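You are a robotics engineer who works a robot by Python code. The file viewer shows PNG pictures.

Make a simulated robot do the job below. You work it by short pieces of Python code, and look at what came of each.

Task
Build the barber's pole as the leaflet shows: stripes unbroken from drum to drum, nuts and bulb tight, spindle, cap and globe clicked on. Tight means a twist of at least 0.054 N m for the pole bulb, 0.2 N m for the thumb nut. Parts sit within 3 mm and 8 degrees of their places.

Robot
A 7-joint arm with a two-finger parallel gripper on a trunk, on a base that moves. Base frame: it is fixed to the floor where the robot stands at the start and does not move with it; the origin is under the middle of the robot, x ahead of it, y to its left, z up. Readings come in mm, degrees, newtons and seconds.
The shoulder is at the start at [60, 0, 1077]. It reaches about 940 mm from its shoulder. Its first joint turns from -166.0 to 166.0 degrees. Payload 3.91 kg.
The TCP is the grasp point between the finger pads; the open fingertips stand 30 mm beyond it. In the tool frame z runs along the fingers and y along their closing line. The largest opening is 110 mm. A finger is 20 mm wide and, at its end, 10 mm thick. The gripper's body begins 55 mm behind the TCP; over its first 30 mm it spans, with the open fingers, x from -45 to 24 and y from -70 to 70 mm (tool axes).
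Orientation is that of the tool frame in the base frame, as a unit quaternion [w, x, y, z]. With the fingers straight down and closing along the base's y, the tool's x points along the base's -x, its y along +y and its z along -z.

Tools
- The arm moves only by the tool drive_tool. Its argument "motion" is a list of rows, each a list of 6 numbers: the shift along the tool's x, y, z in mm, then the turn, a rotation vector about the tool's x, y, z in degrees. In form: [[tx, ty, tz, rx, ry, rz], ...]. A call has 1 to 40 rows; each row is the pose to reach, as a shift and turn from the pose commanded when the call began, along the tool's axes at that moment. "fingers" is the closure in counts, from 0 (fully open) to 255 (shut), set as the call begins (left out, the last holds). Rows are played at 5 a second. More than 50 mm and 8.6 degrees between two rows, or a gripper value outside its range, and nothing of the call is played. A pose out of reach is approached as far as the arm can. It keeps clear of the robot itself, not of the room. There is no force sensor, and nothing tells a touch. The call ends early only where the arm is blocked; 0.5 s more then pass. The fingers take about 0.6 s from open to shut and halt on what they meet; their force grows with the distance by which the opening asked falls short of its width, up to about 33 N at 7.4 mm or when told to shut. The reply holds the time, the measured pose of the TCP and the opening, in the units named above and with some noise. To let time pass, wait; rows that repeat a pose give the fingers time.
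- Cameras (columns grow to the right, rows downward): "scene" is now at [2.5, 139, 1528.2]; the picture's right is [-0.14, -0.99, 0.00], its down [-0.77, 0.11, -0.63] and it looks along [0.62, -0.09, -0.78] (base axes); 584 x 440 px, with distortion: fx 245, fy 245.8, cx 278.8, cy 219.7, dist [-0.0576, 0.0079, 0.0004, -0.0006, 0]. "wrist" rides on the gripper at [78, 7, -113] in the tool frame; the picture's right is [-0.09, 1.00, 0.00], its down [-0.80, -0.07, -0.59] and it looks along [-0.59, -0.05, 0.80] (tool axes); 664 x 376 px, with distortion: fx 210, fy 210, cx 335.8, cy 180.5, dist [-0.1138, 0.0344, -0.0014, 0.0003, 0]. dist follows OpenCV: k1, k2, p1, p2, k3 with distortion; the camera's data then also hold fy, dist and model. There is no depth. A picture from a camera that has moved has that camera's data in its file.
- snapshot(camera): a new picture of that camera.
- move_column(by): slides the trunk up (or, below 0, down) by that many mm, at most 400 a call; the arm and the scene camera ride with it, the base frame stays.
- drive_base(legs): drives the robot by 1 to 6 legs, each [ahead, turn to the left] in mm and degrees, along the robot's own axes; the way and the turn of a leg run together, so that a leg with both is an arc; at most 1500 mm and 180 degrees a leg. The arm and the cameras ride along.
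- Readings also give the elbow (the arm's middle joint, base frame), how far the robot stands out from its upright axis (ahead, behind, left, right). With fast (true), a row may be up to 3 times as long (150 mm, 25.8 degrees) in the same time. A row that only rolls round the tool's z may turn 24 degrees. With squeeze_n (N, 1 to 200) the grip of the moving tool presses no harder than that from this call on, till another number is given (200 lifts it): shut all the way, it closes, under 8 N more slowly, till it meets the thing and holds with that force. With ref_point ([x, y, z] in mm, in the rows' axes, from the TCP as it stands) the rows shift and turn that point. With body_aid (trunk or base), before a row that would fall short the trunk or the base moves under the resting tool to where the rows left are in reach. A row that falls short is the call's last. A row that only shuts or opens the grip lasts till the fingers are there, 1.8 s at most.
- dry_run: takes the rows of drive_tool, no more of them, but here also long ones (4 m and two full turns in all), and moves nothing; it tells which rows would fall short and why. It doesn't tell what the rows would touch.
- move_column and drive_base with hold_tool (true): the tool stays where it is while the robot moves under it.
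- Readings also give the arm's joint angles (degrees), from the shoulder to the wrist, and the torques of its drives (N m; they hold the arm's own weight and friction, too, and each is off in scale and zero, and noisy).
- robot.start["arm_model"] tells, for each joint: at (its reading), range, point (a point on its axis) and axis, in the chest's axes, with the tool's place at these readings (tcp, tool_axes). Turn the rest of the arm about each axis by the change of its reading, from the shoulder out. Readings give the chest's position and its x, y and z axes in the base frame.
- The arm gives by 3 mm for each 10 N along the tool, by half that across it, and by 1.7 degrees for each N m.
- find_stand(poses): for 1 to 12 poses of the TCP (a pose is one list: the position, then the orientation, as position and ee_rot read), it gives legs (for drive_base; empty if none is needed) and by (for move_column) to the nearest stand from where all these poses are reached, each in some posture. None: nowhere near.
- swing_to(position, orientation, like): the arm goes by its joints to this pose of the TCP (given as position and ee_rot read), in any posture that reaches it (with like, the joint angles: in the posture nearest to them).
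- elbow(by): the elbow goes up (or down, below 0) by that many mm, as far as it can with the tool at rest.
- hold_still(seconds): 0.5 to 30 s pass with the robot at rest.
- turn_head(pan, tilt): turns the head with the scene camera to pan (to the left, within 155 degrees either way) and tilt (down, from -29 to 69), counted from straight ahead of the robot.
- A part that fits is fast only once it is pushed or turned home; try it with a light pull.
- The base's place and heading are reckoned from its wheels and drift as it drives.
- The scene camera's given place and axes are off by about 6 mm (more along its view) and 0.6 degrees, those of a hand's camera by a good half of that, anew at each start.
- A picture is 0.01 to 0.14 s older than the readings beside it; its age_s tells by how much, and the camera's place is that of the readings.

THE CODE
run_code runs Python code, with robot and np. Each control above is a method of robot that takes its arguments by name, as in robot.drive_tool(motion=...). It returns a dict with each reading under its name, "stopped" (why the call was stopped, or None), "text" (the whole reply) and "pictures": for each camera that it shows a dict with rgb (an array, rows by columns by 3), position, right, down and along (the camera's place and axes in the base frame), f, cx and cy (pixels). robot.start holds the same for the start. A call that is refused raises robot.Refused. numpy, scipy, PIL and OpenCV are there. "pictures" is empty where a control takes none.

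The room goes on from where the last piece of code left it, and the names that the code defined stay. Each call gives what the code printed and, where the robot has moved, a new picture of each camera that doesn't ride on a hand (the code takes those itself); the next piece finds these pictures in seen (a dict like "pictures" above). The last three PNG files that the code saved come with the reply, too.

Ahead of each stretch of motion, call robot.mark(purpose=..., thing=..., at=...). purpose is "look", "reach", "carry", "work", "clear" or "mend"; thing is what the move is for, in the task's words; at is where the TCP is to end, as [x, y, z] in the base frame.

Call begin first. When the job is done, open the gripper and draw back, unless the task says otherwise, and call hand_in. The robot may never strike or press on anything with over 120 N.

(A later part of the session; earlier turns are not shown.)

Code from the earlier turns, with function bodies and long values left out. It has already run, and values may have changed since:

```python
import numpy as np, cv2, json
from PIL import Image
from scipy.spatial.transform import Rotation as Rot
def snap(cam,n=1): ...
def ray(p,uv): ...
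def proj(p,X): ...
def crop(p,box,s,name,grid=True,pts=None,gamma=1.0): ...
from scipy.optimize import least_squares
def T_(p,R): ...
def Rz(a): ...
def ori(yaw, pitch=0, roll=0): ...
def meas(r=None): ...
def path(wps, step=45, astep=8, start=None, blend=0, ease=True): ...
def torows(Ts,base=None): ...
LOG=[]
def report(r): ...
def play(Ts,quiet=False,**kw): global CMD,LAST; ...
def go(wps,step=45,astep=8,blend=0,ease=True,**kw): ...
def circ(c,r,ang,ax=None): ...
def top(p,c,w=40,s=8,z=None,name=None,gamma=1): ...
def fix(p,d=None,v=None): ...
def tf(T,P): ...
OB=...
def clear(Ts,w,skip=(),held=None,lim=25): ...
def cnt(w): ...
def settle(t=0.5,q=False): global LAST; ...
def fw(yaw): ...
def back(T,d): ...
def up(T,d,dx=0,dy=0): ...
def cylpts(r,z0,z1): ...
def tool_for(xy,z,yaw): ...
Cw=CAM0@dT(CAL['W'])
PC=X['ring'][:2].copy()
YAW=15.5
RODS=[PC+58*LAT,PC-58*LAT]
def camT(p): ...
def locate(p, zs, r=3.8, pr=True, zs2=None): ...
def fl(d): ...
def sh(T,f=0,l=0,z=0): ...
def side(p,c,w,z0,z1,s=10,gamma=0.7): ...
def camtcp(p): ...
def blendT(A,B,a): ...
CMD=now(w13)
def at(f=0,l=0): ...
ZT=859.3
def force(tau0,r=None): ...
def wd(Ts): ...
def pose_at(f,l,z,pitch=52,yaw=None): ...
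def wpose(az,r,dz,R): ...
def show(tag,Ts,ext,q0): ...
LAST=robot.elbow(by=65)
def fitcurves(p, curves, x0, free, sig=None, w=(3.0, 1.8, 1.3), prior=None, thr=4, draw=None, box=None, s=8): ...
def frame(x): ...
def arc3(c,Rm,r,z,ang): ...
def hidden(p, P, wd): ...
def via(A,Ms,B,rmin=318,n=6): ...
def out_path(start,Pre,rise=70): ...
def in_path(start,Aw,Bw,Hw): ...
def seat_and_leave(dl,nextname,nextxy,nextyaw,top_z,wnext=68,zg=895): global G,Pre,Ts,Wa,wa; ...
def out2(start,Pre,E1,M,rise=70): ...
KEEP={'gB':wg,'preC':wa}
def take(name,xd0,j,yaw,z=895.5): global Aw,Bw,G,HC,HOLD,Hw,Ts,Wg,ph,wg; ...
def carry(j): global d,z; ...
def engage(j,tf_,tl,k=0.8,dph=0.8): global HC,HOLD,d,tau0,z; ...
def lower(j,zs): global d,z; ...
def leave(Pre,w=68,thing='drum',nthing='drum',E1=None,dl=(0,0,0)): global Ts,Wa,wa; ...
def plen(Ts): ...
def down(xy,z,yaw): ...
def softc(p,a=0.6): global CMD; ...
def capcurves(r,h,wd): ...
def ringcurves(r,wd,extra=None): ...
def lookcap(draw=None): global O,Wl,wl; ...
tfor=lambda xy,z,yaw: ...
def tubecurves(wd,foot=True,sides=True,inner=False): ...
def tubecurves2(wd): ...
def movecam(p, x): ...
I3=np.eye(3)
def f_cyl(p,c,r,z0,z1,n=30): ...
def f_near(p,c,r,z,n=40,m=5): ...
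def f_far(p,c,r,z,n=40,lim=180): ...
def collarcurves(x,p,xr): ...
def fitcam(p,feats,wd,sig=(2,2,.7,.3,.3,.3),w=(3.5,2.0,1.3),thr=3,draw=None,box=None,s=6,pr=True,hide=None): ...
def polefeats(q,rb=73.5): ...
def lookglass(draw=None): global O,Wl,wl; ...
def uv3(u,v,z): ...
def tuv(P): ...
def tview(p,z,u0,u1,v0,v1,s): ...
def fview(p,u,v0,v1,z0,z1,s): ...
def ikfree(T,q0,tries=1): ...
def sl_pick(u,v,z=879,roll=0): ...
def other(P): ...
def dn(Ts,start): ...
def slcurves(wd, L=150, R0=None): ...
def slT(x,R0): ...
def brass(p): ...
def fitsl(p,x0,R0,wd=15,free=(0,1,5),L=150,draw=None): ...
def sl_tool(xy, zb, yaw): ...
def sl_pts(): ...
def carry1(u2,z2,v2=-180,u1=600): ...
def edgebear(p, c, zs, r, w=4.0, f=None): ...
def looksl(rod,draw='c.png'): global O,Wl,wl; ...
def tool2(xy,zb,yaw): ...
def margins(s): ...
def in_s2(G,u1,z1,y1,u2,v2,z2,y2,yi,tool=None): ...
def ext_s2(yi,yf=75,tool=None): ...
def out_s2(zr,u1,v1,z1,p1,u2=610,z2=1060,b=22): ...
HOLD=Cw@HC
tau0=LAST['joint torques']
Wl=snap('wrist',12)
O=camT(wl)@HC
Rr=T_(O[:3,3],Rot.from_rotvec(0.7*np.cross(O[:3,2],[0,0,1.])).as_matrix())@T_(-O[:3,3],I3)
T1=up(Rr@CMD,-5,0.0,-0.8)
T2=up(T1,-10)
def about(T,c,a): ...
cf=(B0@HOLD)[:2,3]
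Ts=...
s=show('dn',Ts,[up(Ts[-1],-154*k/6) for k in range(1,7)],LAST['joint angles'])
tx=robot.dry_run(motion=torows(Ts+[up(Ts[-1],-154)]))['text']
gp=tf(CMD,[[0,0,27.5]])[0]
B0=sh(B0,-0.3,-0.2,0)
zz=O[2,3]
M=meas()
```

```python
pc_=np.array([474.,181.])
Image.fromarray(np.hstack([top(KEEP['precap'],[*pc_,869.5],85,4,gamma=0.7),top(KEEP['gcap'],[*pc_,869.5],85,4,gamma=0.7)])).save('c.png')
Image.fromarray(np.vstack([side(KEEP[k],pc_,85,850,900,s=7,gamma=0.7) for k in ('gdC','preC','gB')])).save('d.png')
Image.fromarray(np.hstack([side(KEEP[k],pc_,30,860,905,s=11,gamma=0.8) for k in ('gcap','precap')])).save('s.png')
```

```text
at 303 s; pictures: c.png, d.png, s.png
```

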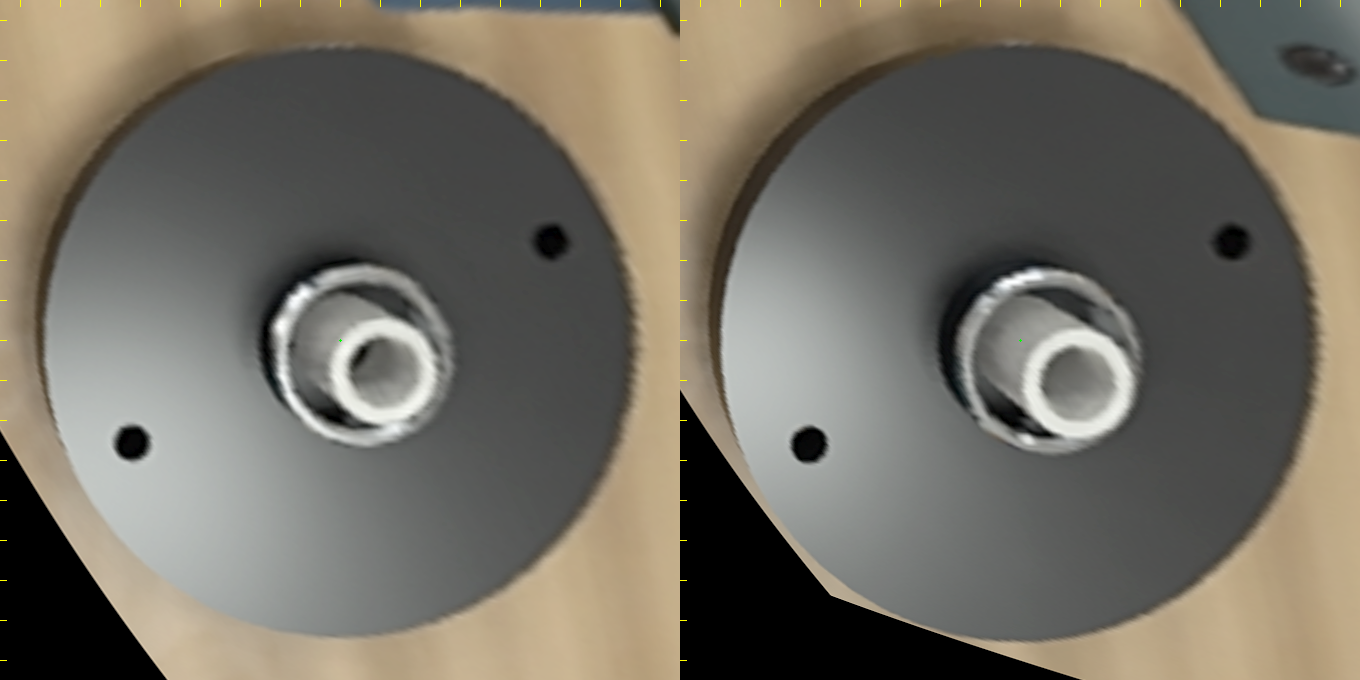

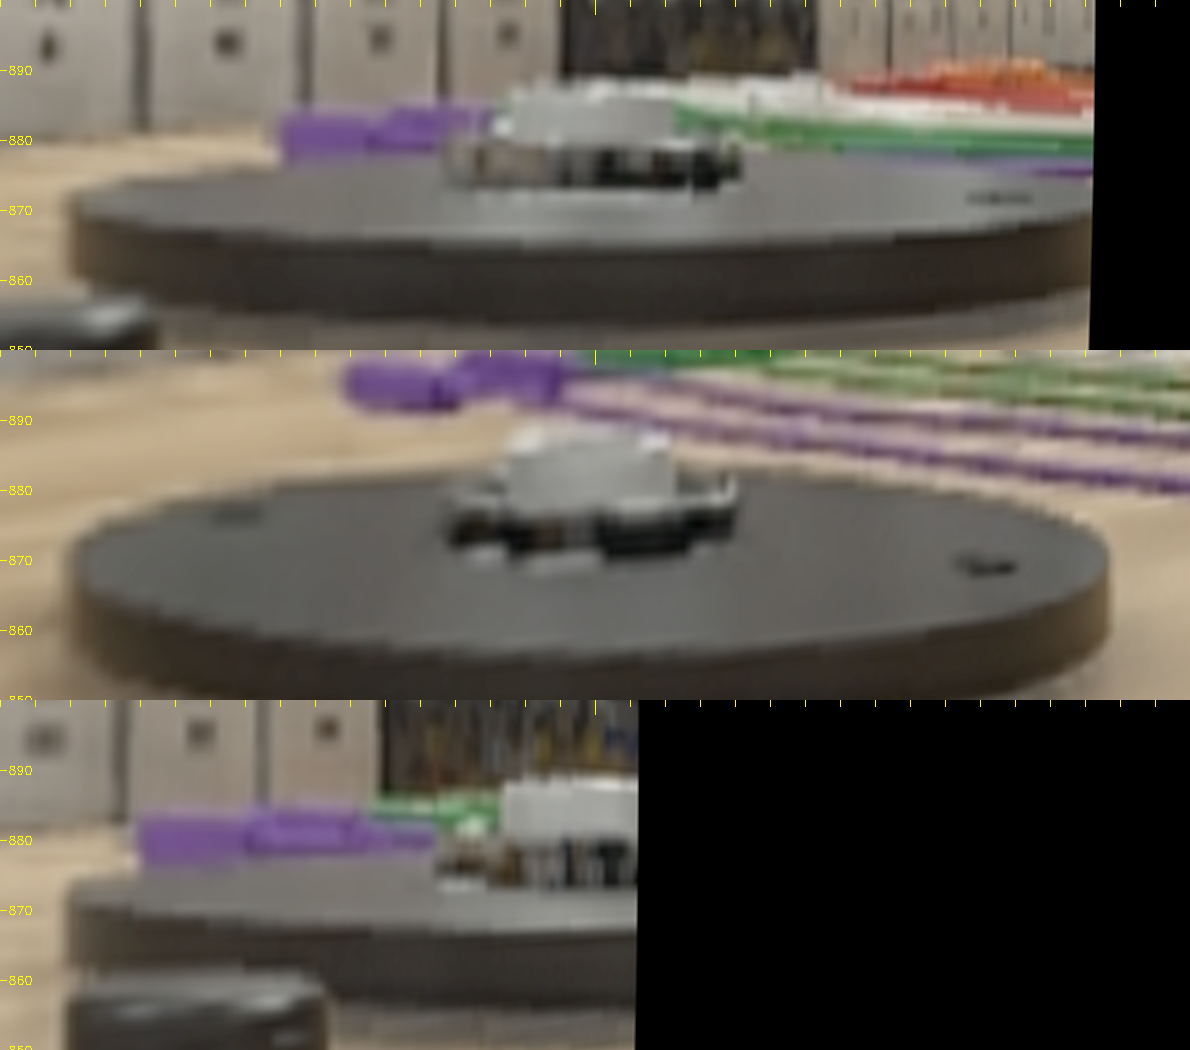

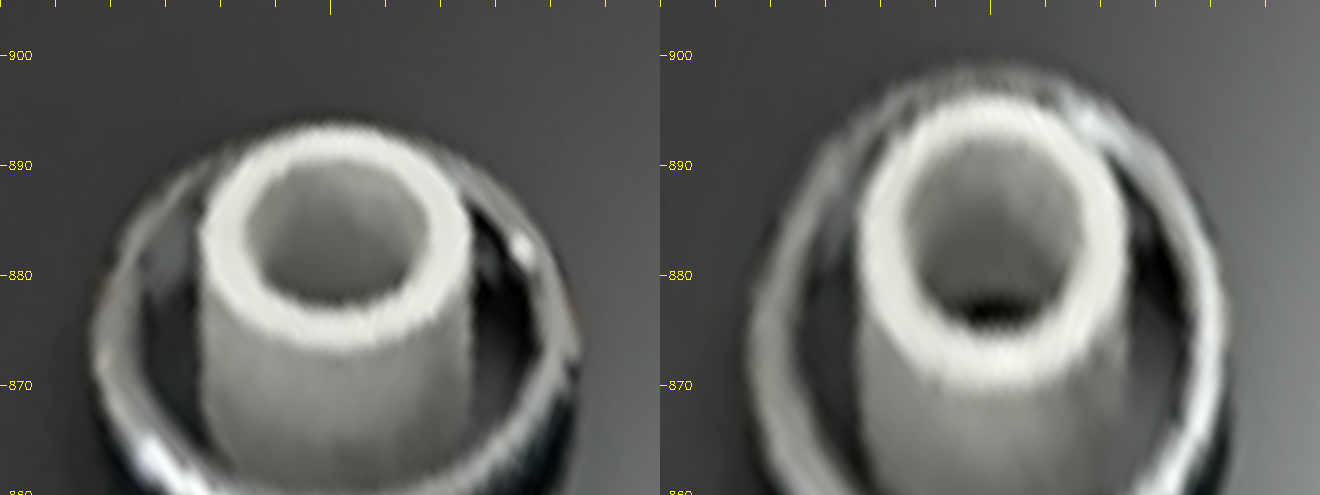

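```python
OB['sl2']=(*RODS[1],8,899,1151.5); pc_=np.array([474.0,180.6]); OB['plate']=(*pc_,74.5,ZT,870); OB['ring']=(*pc_,22,ZT,877); OB['socket']=(*pc_,12.3,ZT,885)
q0=np.array(LAST['joint angles']); S0=up(CMD,-1.7)
G=down(pc_,901,115.6); Pre=up(G,45)
B1=back(S0,26)
T_s=path([B1,pose_at(-42,-100,1120,44,58),pose_at(-70,-55,1205,30,45),pose_at(-60,70,1228,15,50)]+via(pose_at(-60,70,1228,15,50),[wpose(-15,340,170,ori(75,5))],up(Pre,40),rmin=335,n=5)+[Pre],blend=30,start=S0)
wd(T_s); s=show('out',T_s,path([G],start=Pre),q0); print(np.round(np.abs(np.diff(s[:,:7],axis=0)).max(0)),len(T_s))
dd=dn(T_s,S0); clear(dd[:12],22,lim=20); clear(dd[12:],22,lim=25)
print(robot.dry_run(motion=torows(T_s))['text'])
Hh=down(PC,1221,YAW); T_i=path([up(G,70)]+via(up(G,70),[wpose(-5,330,150,ori(65,0))],down(at(-10,150),1232,YAW+10),rmin=335,n=5)+[down(at(0,10),1230,YAW),Hh],blend=25,start=G)
show('in',T_i,[Hh],s[-1,:7]);
```

```text
wrist distance 348..695
out L 1019 end [-26.  29.  18. 135. -28.  19. -36.] ext [ -33.   36.   10.  135.  -32.   11.  -31.  444.   83. 1443.] j2 3..64 j4max 135 err 0.1
[8. 9. 8. 8. 6. 7. 7.] 26
clear 12 {('finger', 'rod2'): (5.1, 0), ('finger', 'tube'): (13.4, 0), ('finger', 'sl2'): (1.1, 0)}
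clear 77 {('finger', 'sl2'): (22.2, 0), ('finger', 'tube'): (23.3, 2)}
every row is in reach
in L 794 end [ 47.  22. -13.  87.   5.  72. -64.] ext [  47.   22.  -13.   87.    5.   72.  -64.  407. -207. 1497.] j2 1..33 j4max 136 err 0.1
at 303 s; pictures: scene
```

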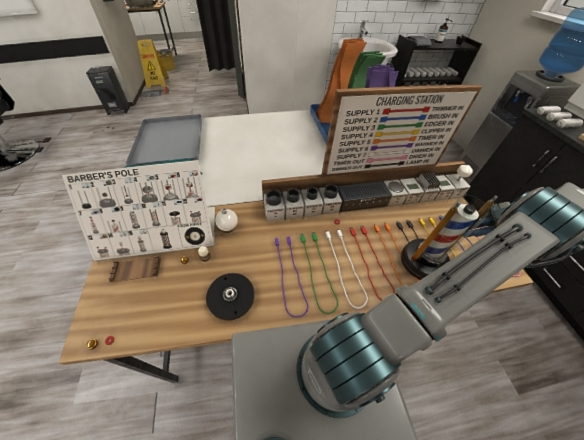

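```python
B1=back(S0,30); E1=pose_at(-62,70,1230,15,50)
T_s=path([pose_at(-48,-105,1125,44,58),pose_at(-85,-55,1210,30,45),E1]+via(E1,[wpose(-15,340,170,ori(75,5))],up(Pre,40),rmin=335,n=5)+[Pre],blend=30,start=B1)
c=clear(dn(T_s,B1),60,lim=25); s=show('out',T_s,path([G],start=Pre),q0); wd(T_s)
assert all(v[0]>8 for v in c.values())
robot.mark(purpose='clear',thing='sleeve',at=[float(v) for v in B1[:3,3]])
play([S0,S0,back(S0,4),back(S0,16),B1],quiet=True,fingers=cnt(22))
KEEP['sl2done']=fix(snap('wrist',8))
robot.mark(purpose='reach',thing='top plate',at=[float(v) for v in G[:3,3]])
r=play(T_s,fingers=cnt(60)); settle(q=True); Wa=snap('wrist',10); wa=fix(Wa); KEEP['preplate']=wa
Image.fromarray(Wa['rgb']).resize((1328,752)).save('w.png'); print(camtcp(wa)[:3,3]-CMD[:3,3])
def platecurves(wd):
  # x: centre of top (3), yaw of hole line, tilts, rim radius, hole distance
  def curves(x,p,xr):
    c,Rm=frame(x); xm=x if xr is None else xr; out=[]
    d=p['position'][:2]-np.array(xm[:2]); a0=np.degrees(np.arctan2(d[1],d[0]))
    out.append((*arc3(c,Rm,x[6],0,a0+np.linspace(40,320,100)),np.ones(100,bool)))
    for sg in(0,180):
        h=c+Rm@(x[7]*fw(x[3]+sg)); out.append((*arc3(h,Rm,4.45,0,np.arange(0,360,9.)),np.ones(40,bool)))
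    if xr is None: out=[(P,T,m&~hidden(p,P,wd)) for P,T,m in out]
    return out
  return curves
xp,n,e=fitcurves(wa,platecurves(60),[*pc_,869.6,25.6,0,0,74,58],(0,1,3,6,7),w=(4,2.5,1.3),draw='d.png',s=6); print(xp,n,e)
```

```text
clear 88 {('finger', 'rod1'): (16.0, 30)}
out L 1014 end [-26.  29.  18. 135. -28.  19. -35.] ext [ -33.   36.   10.  135.  -32.   11.  -31.  445.   82. 1443.] j2 3..62 j4max 135 err 0.1
wrist distance 348..695
t 310.7 pos [474.3 182.4 946. ] err [0.3 1.8 0. ] aerr [ 0.03  0.25 -0.12] grip 59.6 stopped None
  q [-26.5, 29.0, 17.8, 135.0, -26.3, 19.1, -36.7] tau [0.01, -15.38, 1.96, -3.7, -0.09, -0.14, 0.07] chest [210.5, -113.5, 1156.1] elbow [430.1, 41.6, 1470.7]
[1.45 0.63 0.28]
[472.41 182.81 869.6   25.66   0.     0.    74.51  58.63] 155 0.10407478008720535
at 311 s; pictures: scene, w.png, d.png
```

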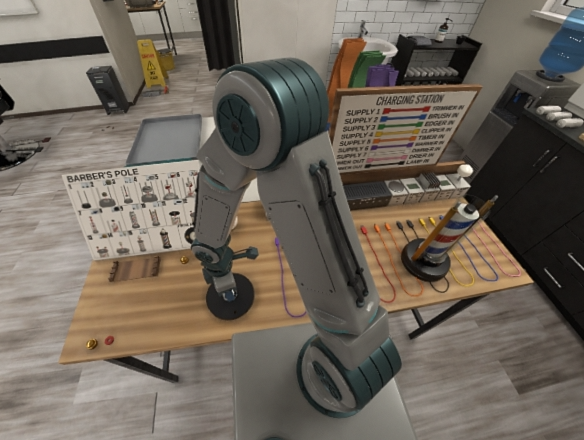

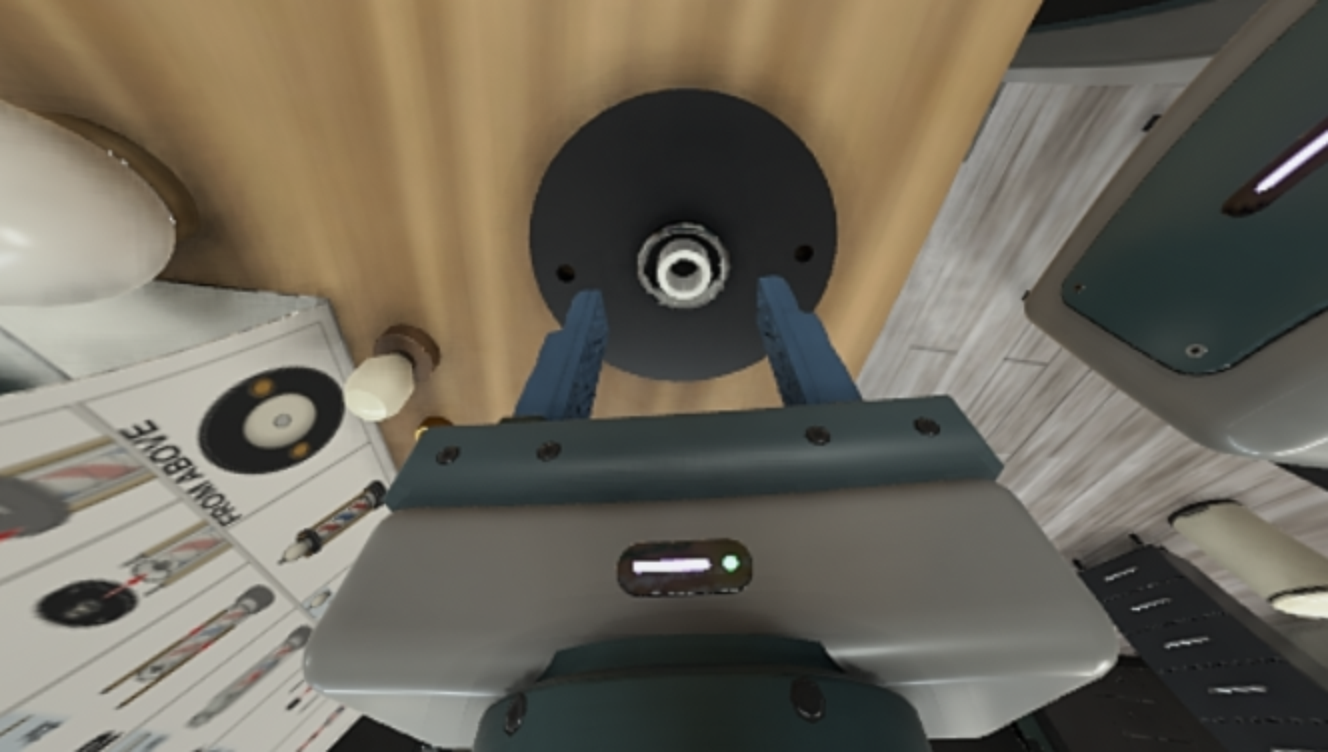

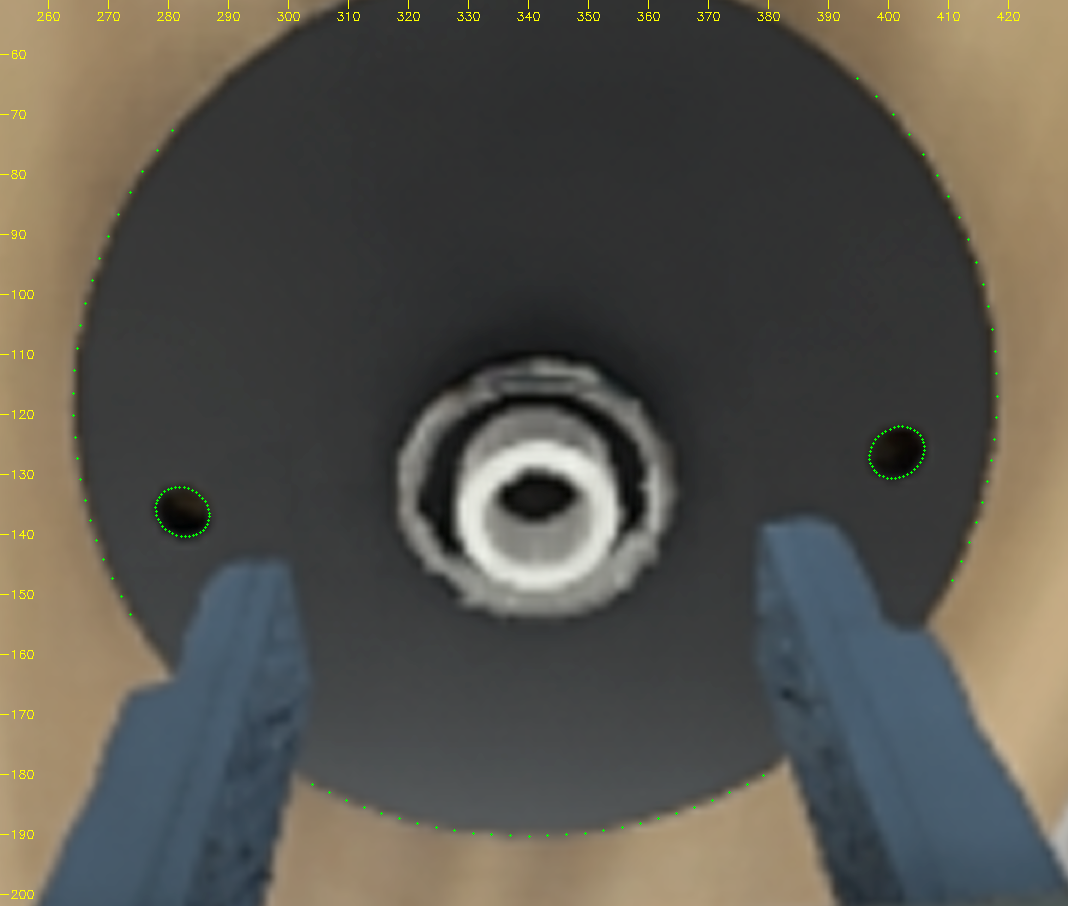

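```python
for k,wd_ in (('precap',68),('gcap',25),('preplate',60)):
    x,n,e=fitcurves(KEEP[k],platecurves(wd_),[*pc_,870.5,25.6,0,0,74,58],(0,1,2,3,6),w=(4,2.5,1.3)); print(k,x,n,e)
print(np.linalg.norm(RODS[0]-RODS[1]))
for k in ('capset','capdone'):
    p=fix(KEEP[k]); P=[]
    for c in RODS:
        x,n,e=fitcurves(p,ringcurves(3.7,25),[*c,1171,0,0,0,3.7],(0,1,6),w=(2.5,1.3)); P.append(x[:2]); print(k,fl(x[:2]-PC),x[6],n,e)
    print(np.linalg.norm(P[0]-P[1]))
```

```text
precap [474.07 180.6  869.69  25.67   0.     0.    73.86  58.  ] 180 0.10205030582676944
gcap [472.76 181.18 870.95  25.56   0.     0.    73.88  58.  ] 159 0.12143881161561348
preplate [472.79 181.98 871.73  25.67   0.     0.    73.68  58.  ] 155 0.10485227052962734
115.99999999999999
capset [-0.25 56.49] 3.8781458477106097 29 0.06130124747433992
capset [ -2.56 -57.67] 2.8026259453230042 94 0.15718253132622284
114.18301578386763
capdone [-1.94 57.44] 3.809694110584837 114 0.12481629721973567
capdone [ -1.59 -57.37] 3.0824578925827115 120 0.10138853456101499
114.81163799783265
at 311 s; pictures: none, as the robot has not moved
```

```python
softc(wa,0.7); xp=x.copy()
G=down(xp[:2],902.4,xp[3]+90)
r=go([G],step=20,fingers=cnt(56)); settle(q=True); tauP=LAST['joint torques']
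Wg=snap('wrist',10); wg=fix(Wg); print(camtcp(wg)[:3,3]-G[:3,3])
def plateT(x):
    c,Rm=frame(x); return T_(c,Rm@Rz(x[3]))
def fitplate(p,x0,wd,free=(0,1,2,3),draw=None):
    x,n,e=fitcurves(p,platecurves(wd),[*x0[:6],73.8,58],free,w=(4,2.5,1.3),draw=draw,s=5)
    Ot=np.linalg.inv(camtcp(p))@plateT(x); print('plate',x[:6],n,round(e,2),'in tool',Ot[:3,3],'hole line',np.degrees(np.arctan2(Ot[0,0],-Ot[1,0])).round(2),'tilt',np.degrees(Ot[:2,2]))
    return x
xp2=fitplate(wg,xp,56,draw='d.png')
```

```text
t 313.5 pos [513.8  40.2 937.7] err [-137.17  559.48   35.3 ] aerr [-0.41  0.24 20.36] grip 56.6 stopped None
  q [-7.4, 25.7, 12.0, 146.7, -32.7, 10.1, -48.2] tau [-0.82, -12.57, 1.23, -2.89, -0.13, -0.16, 0.11] chest [210.5, -113.7, 1156.1] elbow [452.0, -29.3, 1483.7]
[-137.25  558.09   35.3 ]
plate [  730.42 -1314.79  1377.89   -88.95     0.       0.  ] 46 0.22 in tool [1347.71  269.63 -428.88] hole line 109.28 tilt [0.41 0.35]
at 314 s; pictures: scene, d.png
```

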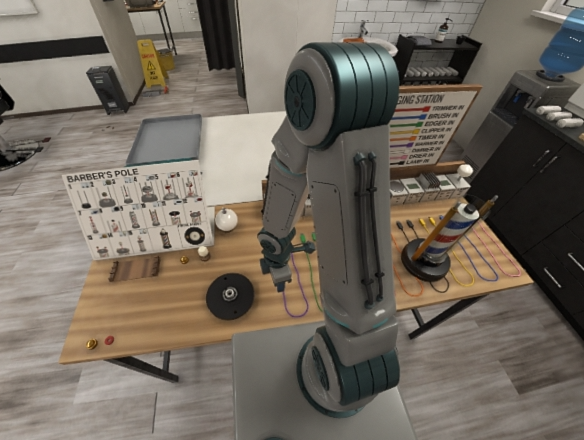

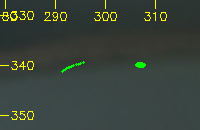

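```python
print(LOG[-1][1]['text'][:900])
Wg=snap('wrist',10); wg=fix(Wg); print(camtcp(wg)[:3,3],meas()[:3,3])
Image.fromarray(Wg['rgb']).resize((1328,752)).save('w.png')
S=fix(snap('scene',6)); crop(S,(195,255,320,330),8,'s.png',pts=proj(S,circ([473.3,181.3,870.7],74,np.arange(0,360,8))));
```

```text
t: 313.5
position: [513.8, 40.2, 937.7]
ee_rot: [0.004, 0.821, -0.571, 0.001]
grip_width: 56.6
joint angles: [-7.4, 25.7, 12.0, 146.7, -32.7, 10.1, -48.2]
joint torques: [-0.82, -12.57, 1.23, -2.89, -0.13, -0.16, 0.11]
elbow: [452.0, -29.3, 1483.7]
out of reach, approached as far as the arm can: row 9 (row 9: joint 4 at its end (1 is at the shoulder); short by 17.0 mm and 1.0 degrees)
joints allow a turn about the tool's z of: [330.0, -160.0]
trunk travel left (down, up): [-602.0, 8.0]
robot x, y, heading: [208.8, -114.1, 11.6]
stands out: [387.0, 254.0, 258.0, 258.0]
chest position: [210.5, -113.7, 1156.1]
chest axes: [[0.9796, 0.2009, 0.0], [-0.2009, 0.9796, 0.0001], [0.0, -0.0001, 1.0]]
head pan, tilt: [-8.0, 51.0]
[513.72  38.8  937.7 ] [513.8  40.4 937.6]
at 314 s; pictures: w.png, s.png
```

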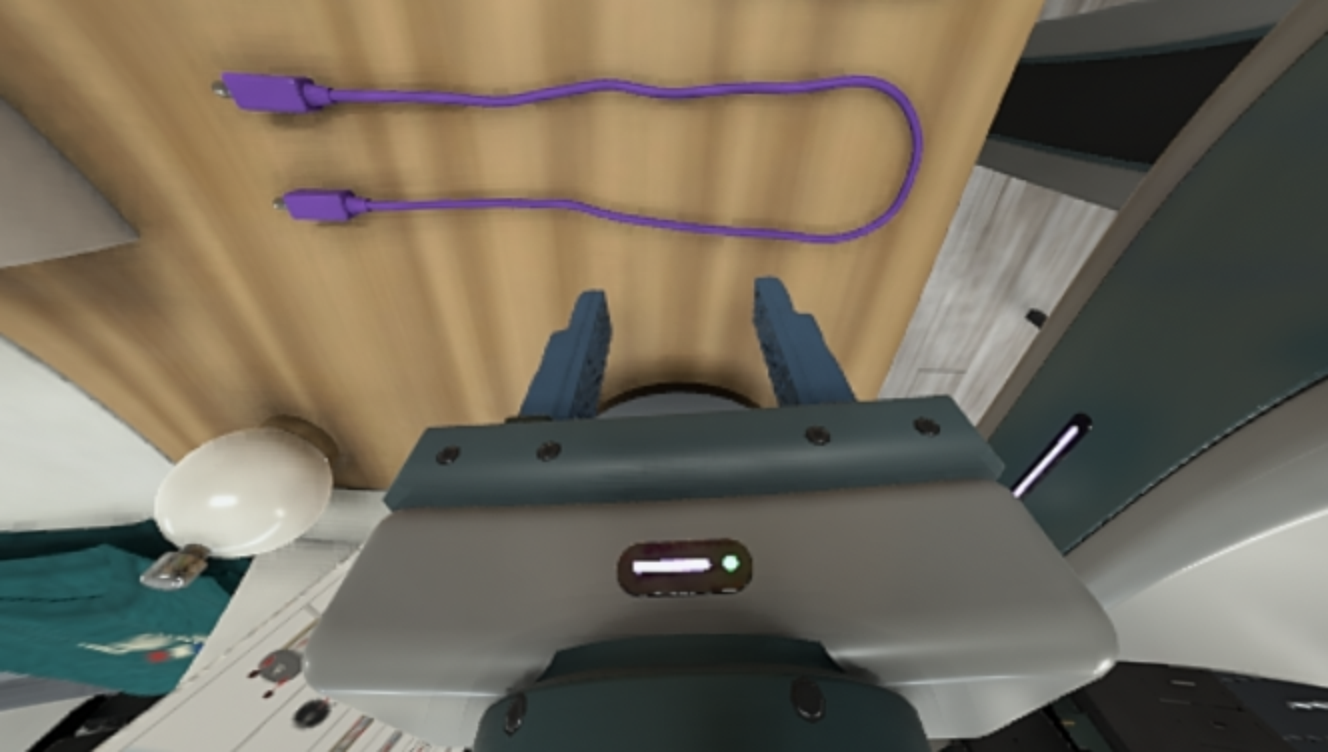

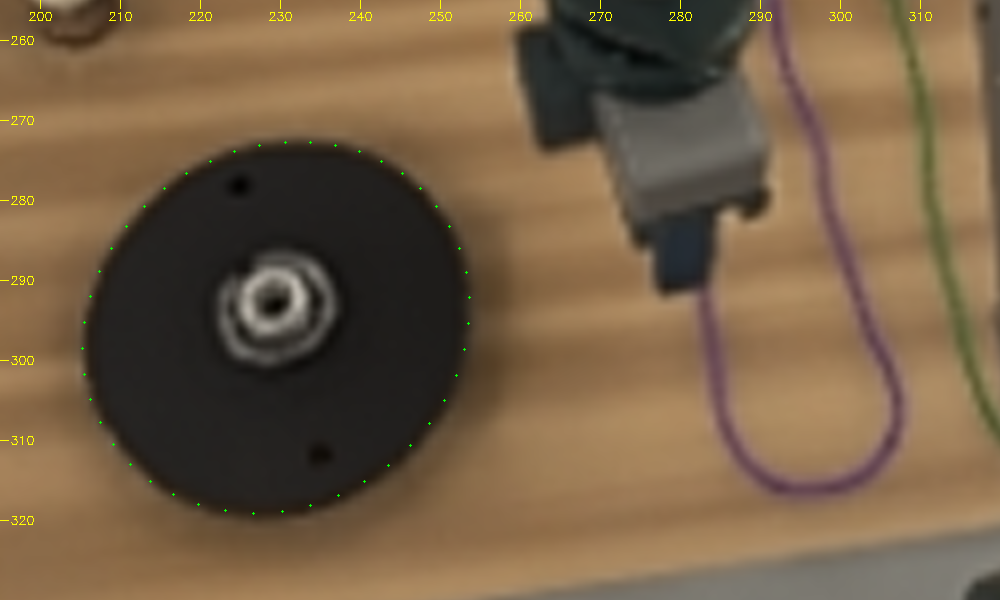

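```python
def play(Ts,quiet=False,**kw):
    global CMD,LAST
    for i in range(0,len(Ts),40):
        part=Ts[i:i+40]
        r=robot.drive_tool(motion=torows(part),**kw); CMD=part[-1].copy(); LAST=r; LOG.append((CMD.copy(),{k:v for k,v in r.items() if k!='pictures'}))
        if r['stopped'] or 'out of reach' in r['text']:
            CMD=meas(r); print(r['text']); raise RuntimeError('call ended short; CMD re-synced')
    if not quiet: report(r)
    return r
def go(wps,step=45,astep=8,blend=0,ease=True,far=100,**kw):
    if isinstance(wps,np.ndarray): wps=[wps]
    assert max(np.linalg.norm(w[:3,3]-CMD[:3,3]) for w in wps)<far,'target further than expected'
    return play(path(wps,step,astep,None,blend,ease),**kw)
CMD=blendT(meas(),camtcp(wg),0.5)
xp=np.array([472.8,182.0,871.5,25.67,0,0,73.8,58]); G=down(xp[:2],902.4,xp[3]+90)
robot.mark(purpose='mend',thing='top plate',at=[float(v) for v in G[:3,3]])
r=go([up(G,28)],step=40,far=170); settle(q=True)
Wa=snap('wrist',10); wa=fix(Wa); print(camtcp(wa)[:3,3]-CMD[:3,3])
xp=fitplate(wa,xp,56,draw='d.png')
```

```text
t 315.4 pos [473.3 180.3 929.8] err [ 0.5 -1.7 -0.6] aerr [0.16 0.04 0.16] grip 56.6 stopped None
  q [-29.3, 31.2, 14.7, 135.6, -28.1, 15.9, -35.1] tau [-0.1, -15.97, 2.45, -3.27, -0.02, -0.17, 0.1] chest [210.5, -113.3, 1156.1] elbow [436.4, 52.4, 1462.1]
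[-0.15 -2.95 -1.05]
plate [472.31 182.57 871.09  25.69   0.     0.  ] 122 0.19 in tool [-3.21 -1.25 58.26] hole line -0.03 tilt [-0.11  0.02]
at 316 s; pictures: scene, d.png
```

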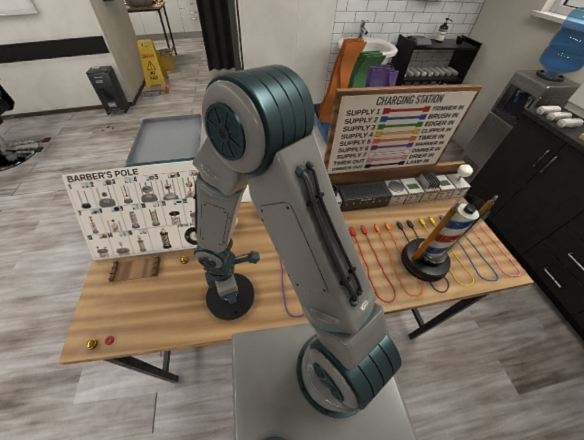

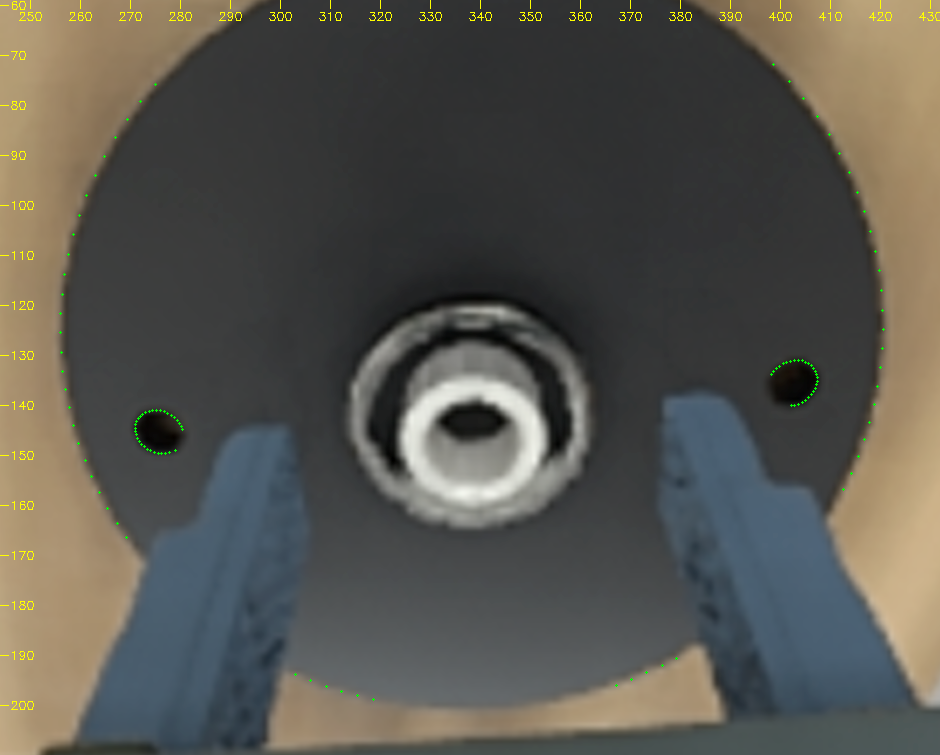

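```python
softc(wa,0.8)
G=down(xp[:2],902.3,xp[3]+90); print(G[:3,3]-CMD[:3,3])
robot.mark(purpose='reach',thing='top plate',at=[float(v) for v in G[:3,3]])
r=go([up(G,12),G],step=14,far=40); 
Wg=snap('wrist',10); wg=fix(Wg); print(camtcp(wg)[:3,3]-G[:3,3])
xp2=fitplate(wg,xp,56,draw='d.png')
```

```text
[ -0.37   2.93 -27.26]
t 316.7 pos [473.  182.1 902.8] err [ 0.69 -0.47  0.5 ] aerr [0.22 0.13 0.14] grip 56.6 stopped None
  q [-33.2, 35.3, 10.7, 134.7, -30.1, 11.9, -32.8] tau [-0.87, -16.17, 1.7, -3.11, -0.04, -0.09, 0.16] chest [210.3, -113.6, 1156.2] elbow [444.8, 78.7, 1444.3]
[-0.38 -0.82  0.83]
plate [471.8  181.77 870.76  25.69   0.     0.  ] 128 0.1 in tool [ 0.02  0.08 32.37] hole line 0.12 tilt [-0.17  0.07]
at 317 s; pictures: scene, d.png
```

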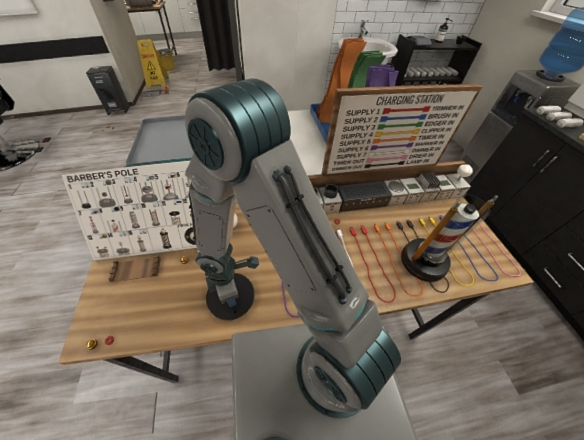

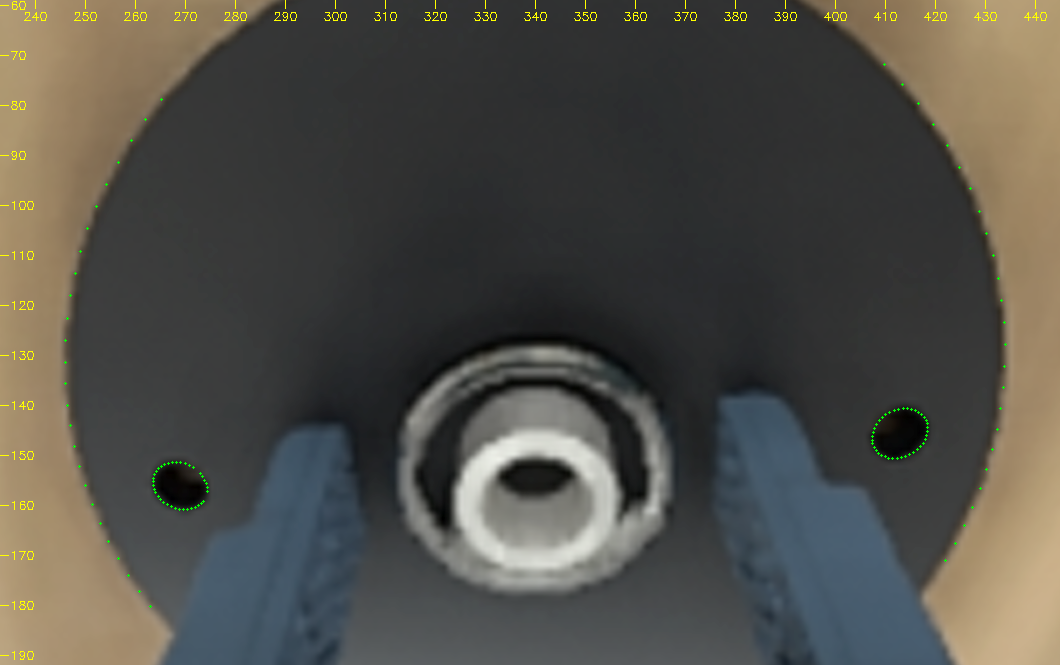

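```python
softc(wg,0.3); T1=up(CMD,-1.9)
play([T1],quiet=True)
play([T1]*2,fingers=255,squeeze_n=200,quiet=True); settle(); tauP=LAST['joint torques']
Wg=snap('wrist',12); wg=fix(Wg); KEEP['gplate']=wg
xp3=fitplate(wg,xp2,44,draw='d.png')
HC=np.linalg.inv(camT(wg))@plateT(xp3); HOLD=Cw@HC; print(np.round(HOLD,3))
```

```text
t 318.4 pos [473.  182.  902.8] err [ 0.8  -0.33  2.15] aerr [0.18 0.09 0.1 ] grip 43.7 stopped None
  q [-33.3, 35.3, 10.6, 134.7, -30.1, 11.9, -32.7] tau [-0.31, -13.74, 1.9, -2.73, 0.03, -0.1, 0.05] chest [210.3, -113.7, 1156.1] elbow [441.2, 80.5, 1445.2]
plate [472.07 181.81 870.64  25.76   0.     0.  ] 137 0.18 in tool [ 0.13 -0.13 32.43] hole line 0.05 tilt [-0.13  0.03]
[[ 0.   -1.   -0.    0.13]
 [-1.   -0.    0.   -0.13]
 [-0.    0.   -1.   32.43]
 [ 0.    0.    0.    1.  ]]
at 318 s; pictures: scene, d.png
```

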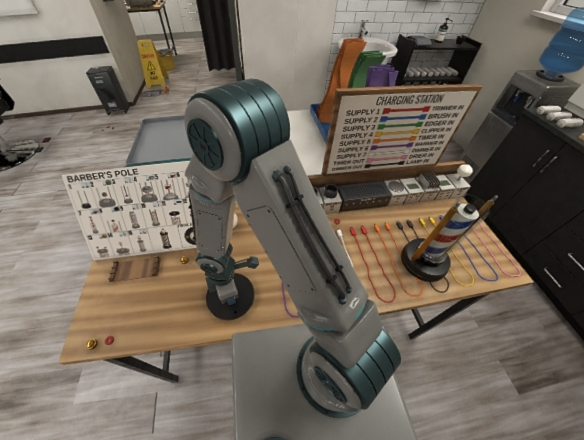

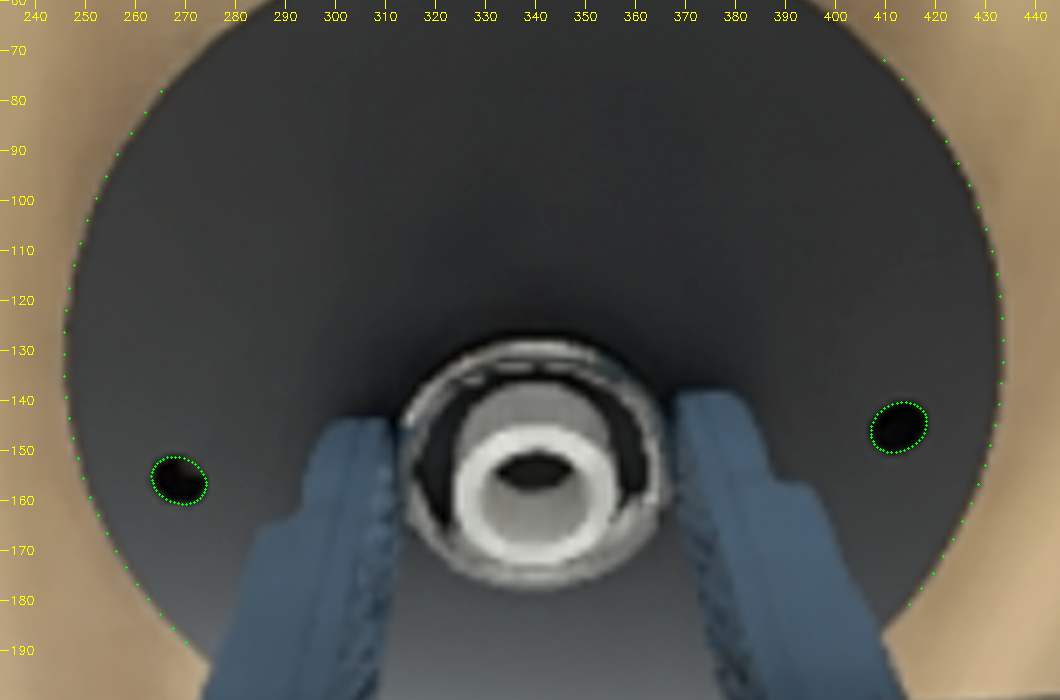

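```python
for k in ('plate','ring','socket'): OB.pop(k,None)
def pl_pts(): return tf(HOLD,np.vstack([cylpts(74.5,-12,0),cylpts(55,-12,-11),cylpts(35,-12,-11),cylpts(15,-12,-11)]))
Hp=tool_for(PC,1191,YAW-90); print(np.round(Hp,2))
L=up(CMD,75)
Ts=path([L]+via(L,[wpose(-5,345,150,ori(65,0))],tool_for(at(-8,175),1202,YAW-78),rmin=345,n=5)+[tool_for(at(0,8),1202,YAW-90),Hp],blend=20,step=38,astep=7)
c=clear(dn(Ts,CMD),44,held=pl_pts(),lim=30); s=show('in',Ts,[Hp],LAST['joint angles']); wd(Ts); tx=robot.dry_run(motion=torows(Ts))['text']; print(tx,len(Ts))
assert 'every row' in tx and all(v[0]>5 for k,v in c.items() if k[1]!='table') and np.linalg.norm(Hp[:2,3]-PC)<3
robot.mark(purpose='carry',thing='top plate',at=[float(v) for v in tool_for(PC,1163,YAW-90)[:3,3]])
r=play(Ts,quiet=True); settle(); tau0=LAST['joint torques']
Wl=snap('wrist',16); wl=fix(Wl); O=camT(wl)@HC
xq=fitplate(wl,[*O[:3,3],YAW-90,0,0],44,free=(0,1,2,3,4,5),draw='d.png'); print('by grip',fl(O[:2,3]-PC),O[2,3],'refit',fl(xq[:2]-PC))
Image.fromarray(Wl['rgb']).resize((1328,752)).save('w.png')
```

```text
[[  -0.96   -0.27    0.    637.19]
 [  -0.27    0.96    0.   -463.45]
 [  -0.      0.     -1.   1223.43]
 [   0.      0.      0.      1.  ]]
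clear 70 {('finger', 'table'): (23.2, 0), ('held', 'table'): (8.7, 0), ('held', 'rod1'): (9.0, 69), ('held', 'rod2'): (9.0, 69), ('held', 'tube'): (28.0, 69), ('held', 'sl1'): (27.5, 69), ('held', 'sl2'): (27.5, 69)}
in L 815 end [ 45.  22. -15.  86.   6.  73. -65.] ext [  45.   22.  -15.   86.    6.   73.  -65.  408. -205. 1497.] j2 -1..33 j4max 135 err 0.1
wrist distance 348..584
every row is in reach 24
t 324.1 pos [ 639.7 -464.1 1221.4] err [ 2.51 -0.65 -2.03] aerr [0.38 0.29 0.21] grip 43.6 stopped None
  q [45.1, 22.0, -14.8, 86.0, 5.9, 73.0, -64.8] tau [-0.38, -18.77, -0.23, -9.05, -0.06, -0.05, 0.11] chest [210.6, -113.9, 1156.1] elbow [413.3, -210.2, 1497.4]
plate [ 640.66 -464.79 1187.93  -74.17    0.32    0.29] 124 0.18 in tool [ 0.13 -0.23 32.44] hole line -0.04 tilt [-0.13 -0.07]
by grip [ 3.04 -2.  ] 1187.941908651481 refit [ 3.04 -2.1 ]
at 324 s; pictures: scene, d.png, w.png
```

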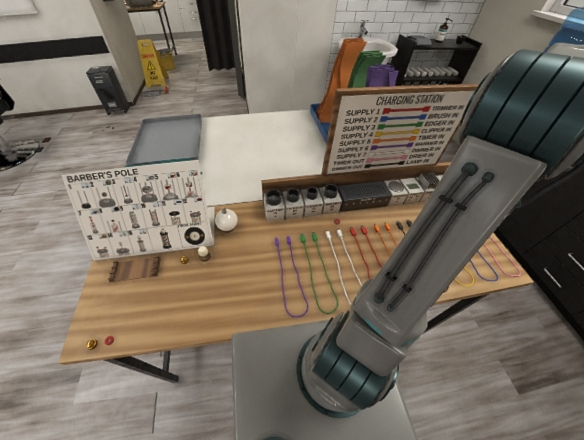

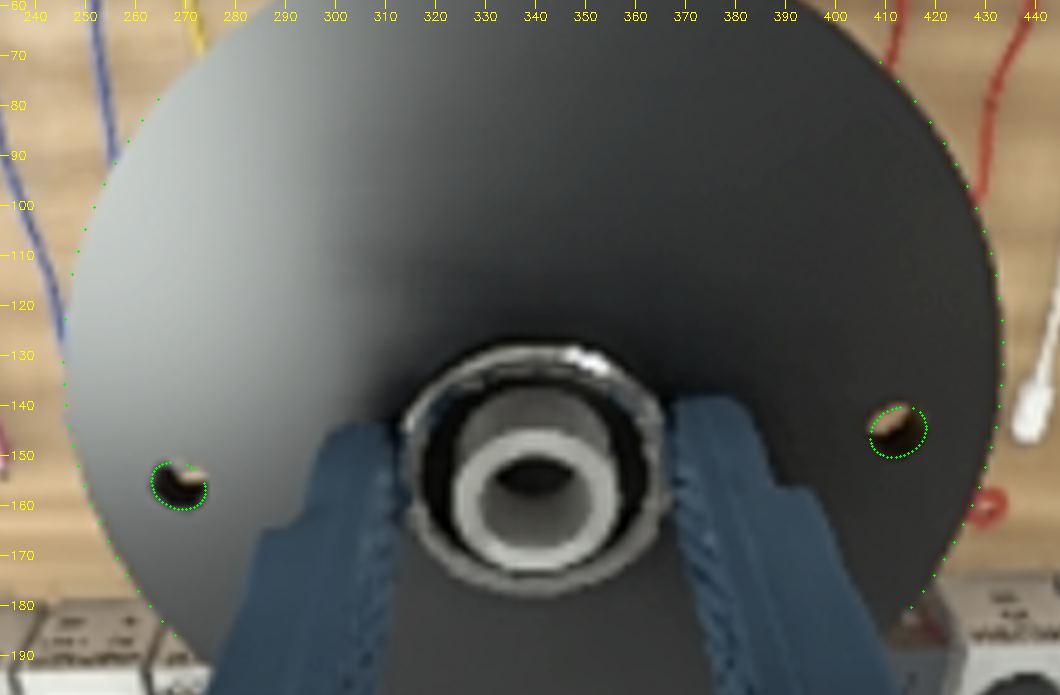

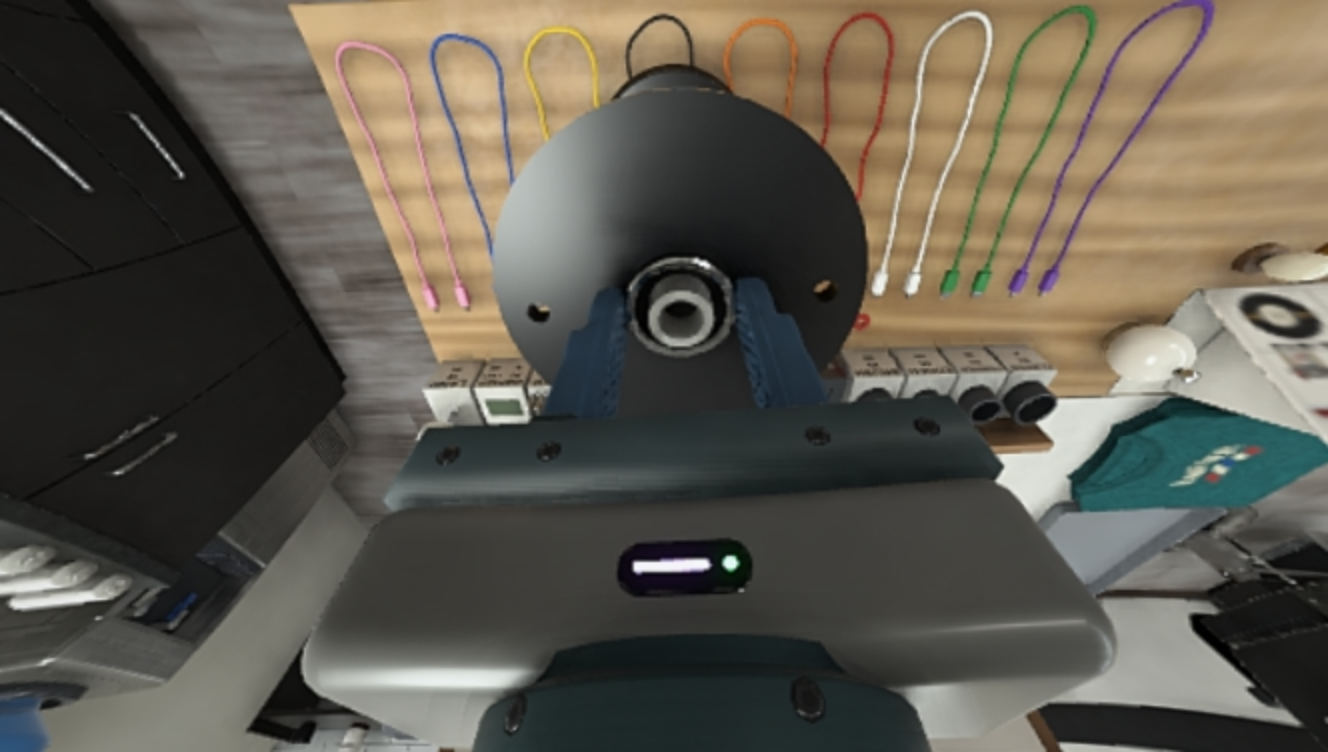

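```python
REF=locate(KEEP['capdone'],np.arange(1060,1155,1.0))
def guessdepth(p,uv):
    d=ray(p,uv); o=p['position']; t=np.where(d[:,2]<-0.05,(ZT+3-o[2])/np.minimum(d[:,2],-0.05),3000); P=o+d*t[:,None]; q=tuv(P)
    ont=(q[:,0]>375)&(q[:,0]<800)&(q[:,1]>-900)&(q[:,1]<150)&(d[:,2]<-0.05)
    tf_=np.where(d[:,2]<-0.1,-o[2]/np.minimum(d[:,2],-0.1),2500); far=(q[:,1]<-960)|(q[:,0]<360)
    return np.where(ont,t,np.where(far,np.minimum(tf_,1300),t)),ont,far
def register(p,ref,mask,pr=True,draw=None):
    g0=cv2.cvtColor(ref['rgb'],cv2.COLOR_RGB2GRAY); g1=cv2.cvtColor(p['rgb'],cv2.COLOR_RGB2GRAY)
    f0=cv2.goodFeaturesToTrack(g0,500,0.004,6,mask=mask).reshape(-1,2)
    t,ont,far=guessdepth(ref,f0); P=ref['position']+ray(ref,f0)*t[:,None]; guess=proj(p,P).astype(np.float32)
    k=np.median(g0[mask>0])/np.median(g1[mask>0]); g1=np.clip(g1*k,0,255).astype(np.uint8)
    f1,st,er=cv2.calcOpticalFlowPyrLK(g0,g1,f0.astype(np.float32),guess.copy(),winSize=(15,15),maxLevel=1,flags=cv2.OPTFLOW_USE_INITIAL_FLOW,criteria=(3,50,0.001))
    ok=(st.ravel()==1)&(np.linalg.norm(f1-guess,axis=1)<5)&(f1[:,1]>8)
    w=np.where(ont,1,0.6)[ok][:,None]
    sol=least_squares(lambda y:np.r_[((proj(movecam(p,y),P[ok])-f1[ok])*w).ravel()/0.12,y/np.array([3,3,3,.5,.5,.5])],np.zeros(6),loss='soft_l1')
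    J=sol.jac; sd=np.sqrt(np.diag(np.linalg.inv(J.T@J)))
    if pr: print('registered: moved',fl(sol.x[:2]),round(sol.x[2],2),'turned',sol.x[3:],'n',ok.sum(),(ok&ont).sum(),'res px %.2f'%(np.median(np.abs(sol.fun[:-6]))*0.12),'sd',sd)
    if draw: crop(p,(0,0,664,376),2,draw,pts=f1[ok],grid=False)
    return movecam(p,sol.x)
MK=np.full((376,664),255,np.uint8); cv2.ellipse(MK,(340,135),(106,108),0,0,360,0,-1); cv2.fillPoly(MK,[np.array([[200,200],[485,185],[520,235],[572,320],[565,376],[135,376],[140,320],[180,240]])],0); MK[:9]=0; MK[:,:9]=0; MK[:,-9:]=0; MK[-9:]=0
MK[0:50,300:380]=0
MK[100:140,520:]=0; MK[140:200,500:]=0
wq=register(wl,REF,MK,draw='c.png'); O=camT(wq)@HC; print('plate',fl(O[:2,3]-PC),O[2,3],'tilt',np.degrees(fl(O[:2,2])),'yaw err',np.degrees(np.arctan2(O[1,0],O[0,0]))-(YAW-90))
REF2=locate(KEEP['capset'],np.arange(1060,1155,1.0)); print(REF['position'],REF2['position'],wl['position'])
```

```text
camera shift [0.87 0.26] [(89, np.float64(0.17), np.float64(7.5)), (90, np.float64(0.12), np.float64(7.5))]
registered: moved [1.33 0.09] 0.64 turned [ 0.05  0.06 -0.02] n 401 164 res px 0.19 sd [0.07 0.06 0.06 0.   0.01 0.  ]
plate [ 4.26 -1.78] 1188.5221049813815 tilt [ 0.24 -0.35] yaw err 0.22284782311864149
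camera shift [1.03 1.32] [(88, np.float64(0.11), np.float64(7.6)), (84, np.float64(0.17), np.float64(7.6))]
[ 560.79 -479.4  1332.02] [ 558.64 -479.74 1274.04] [ 563.05 -483.78 1335.69]
at 324 s; pictures: c.png
```

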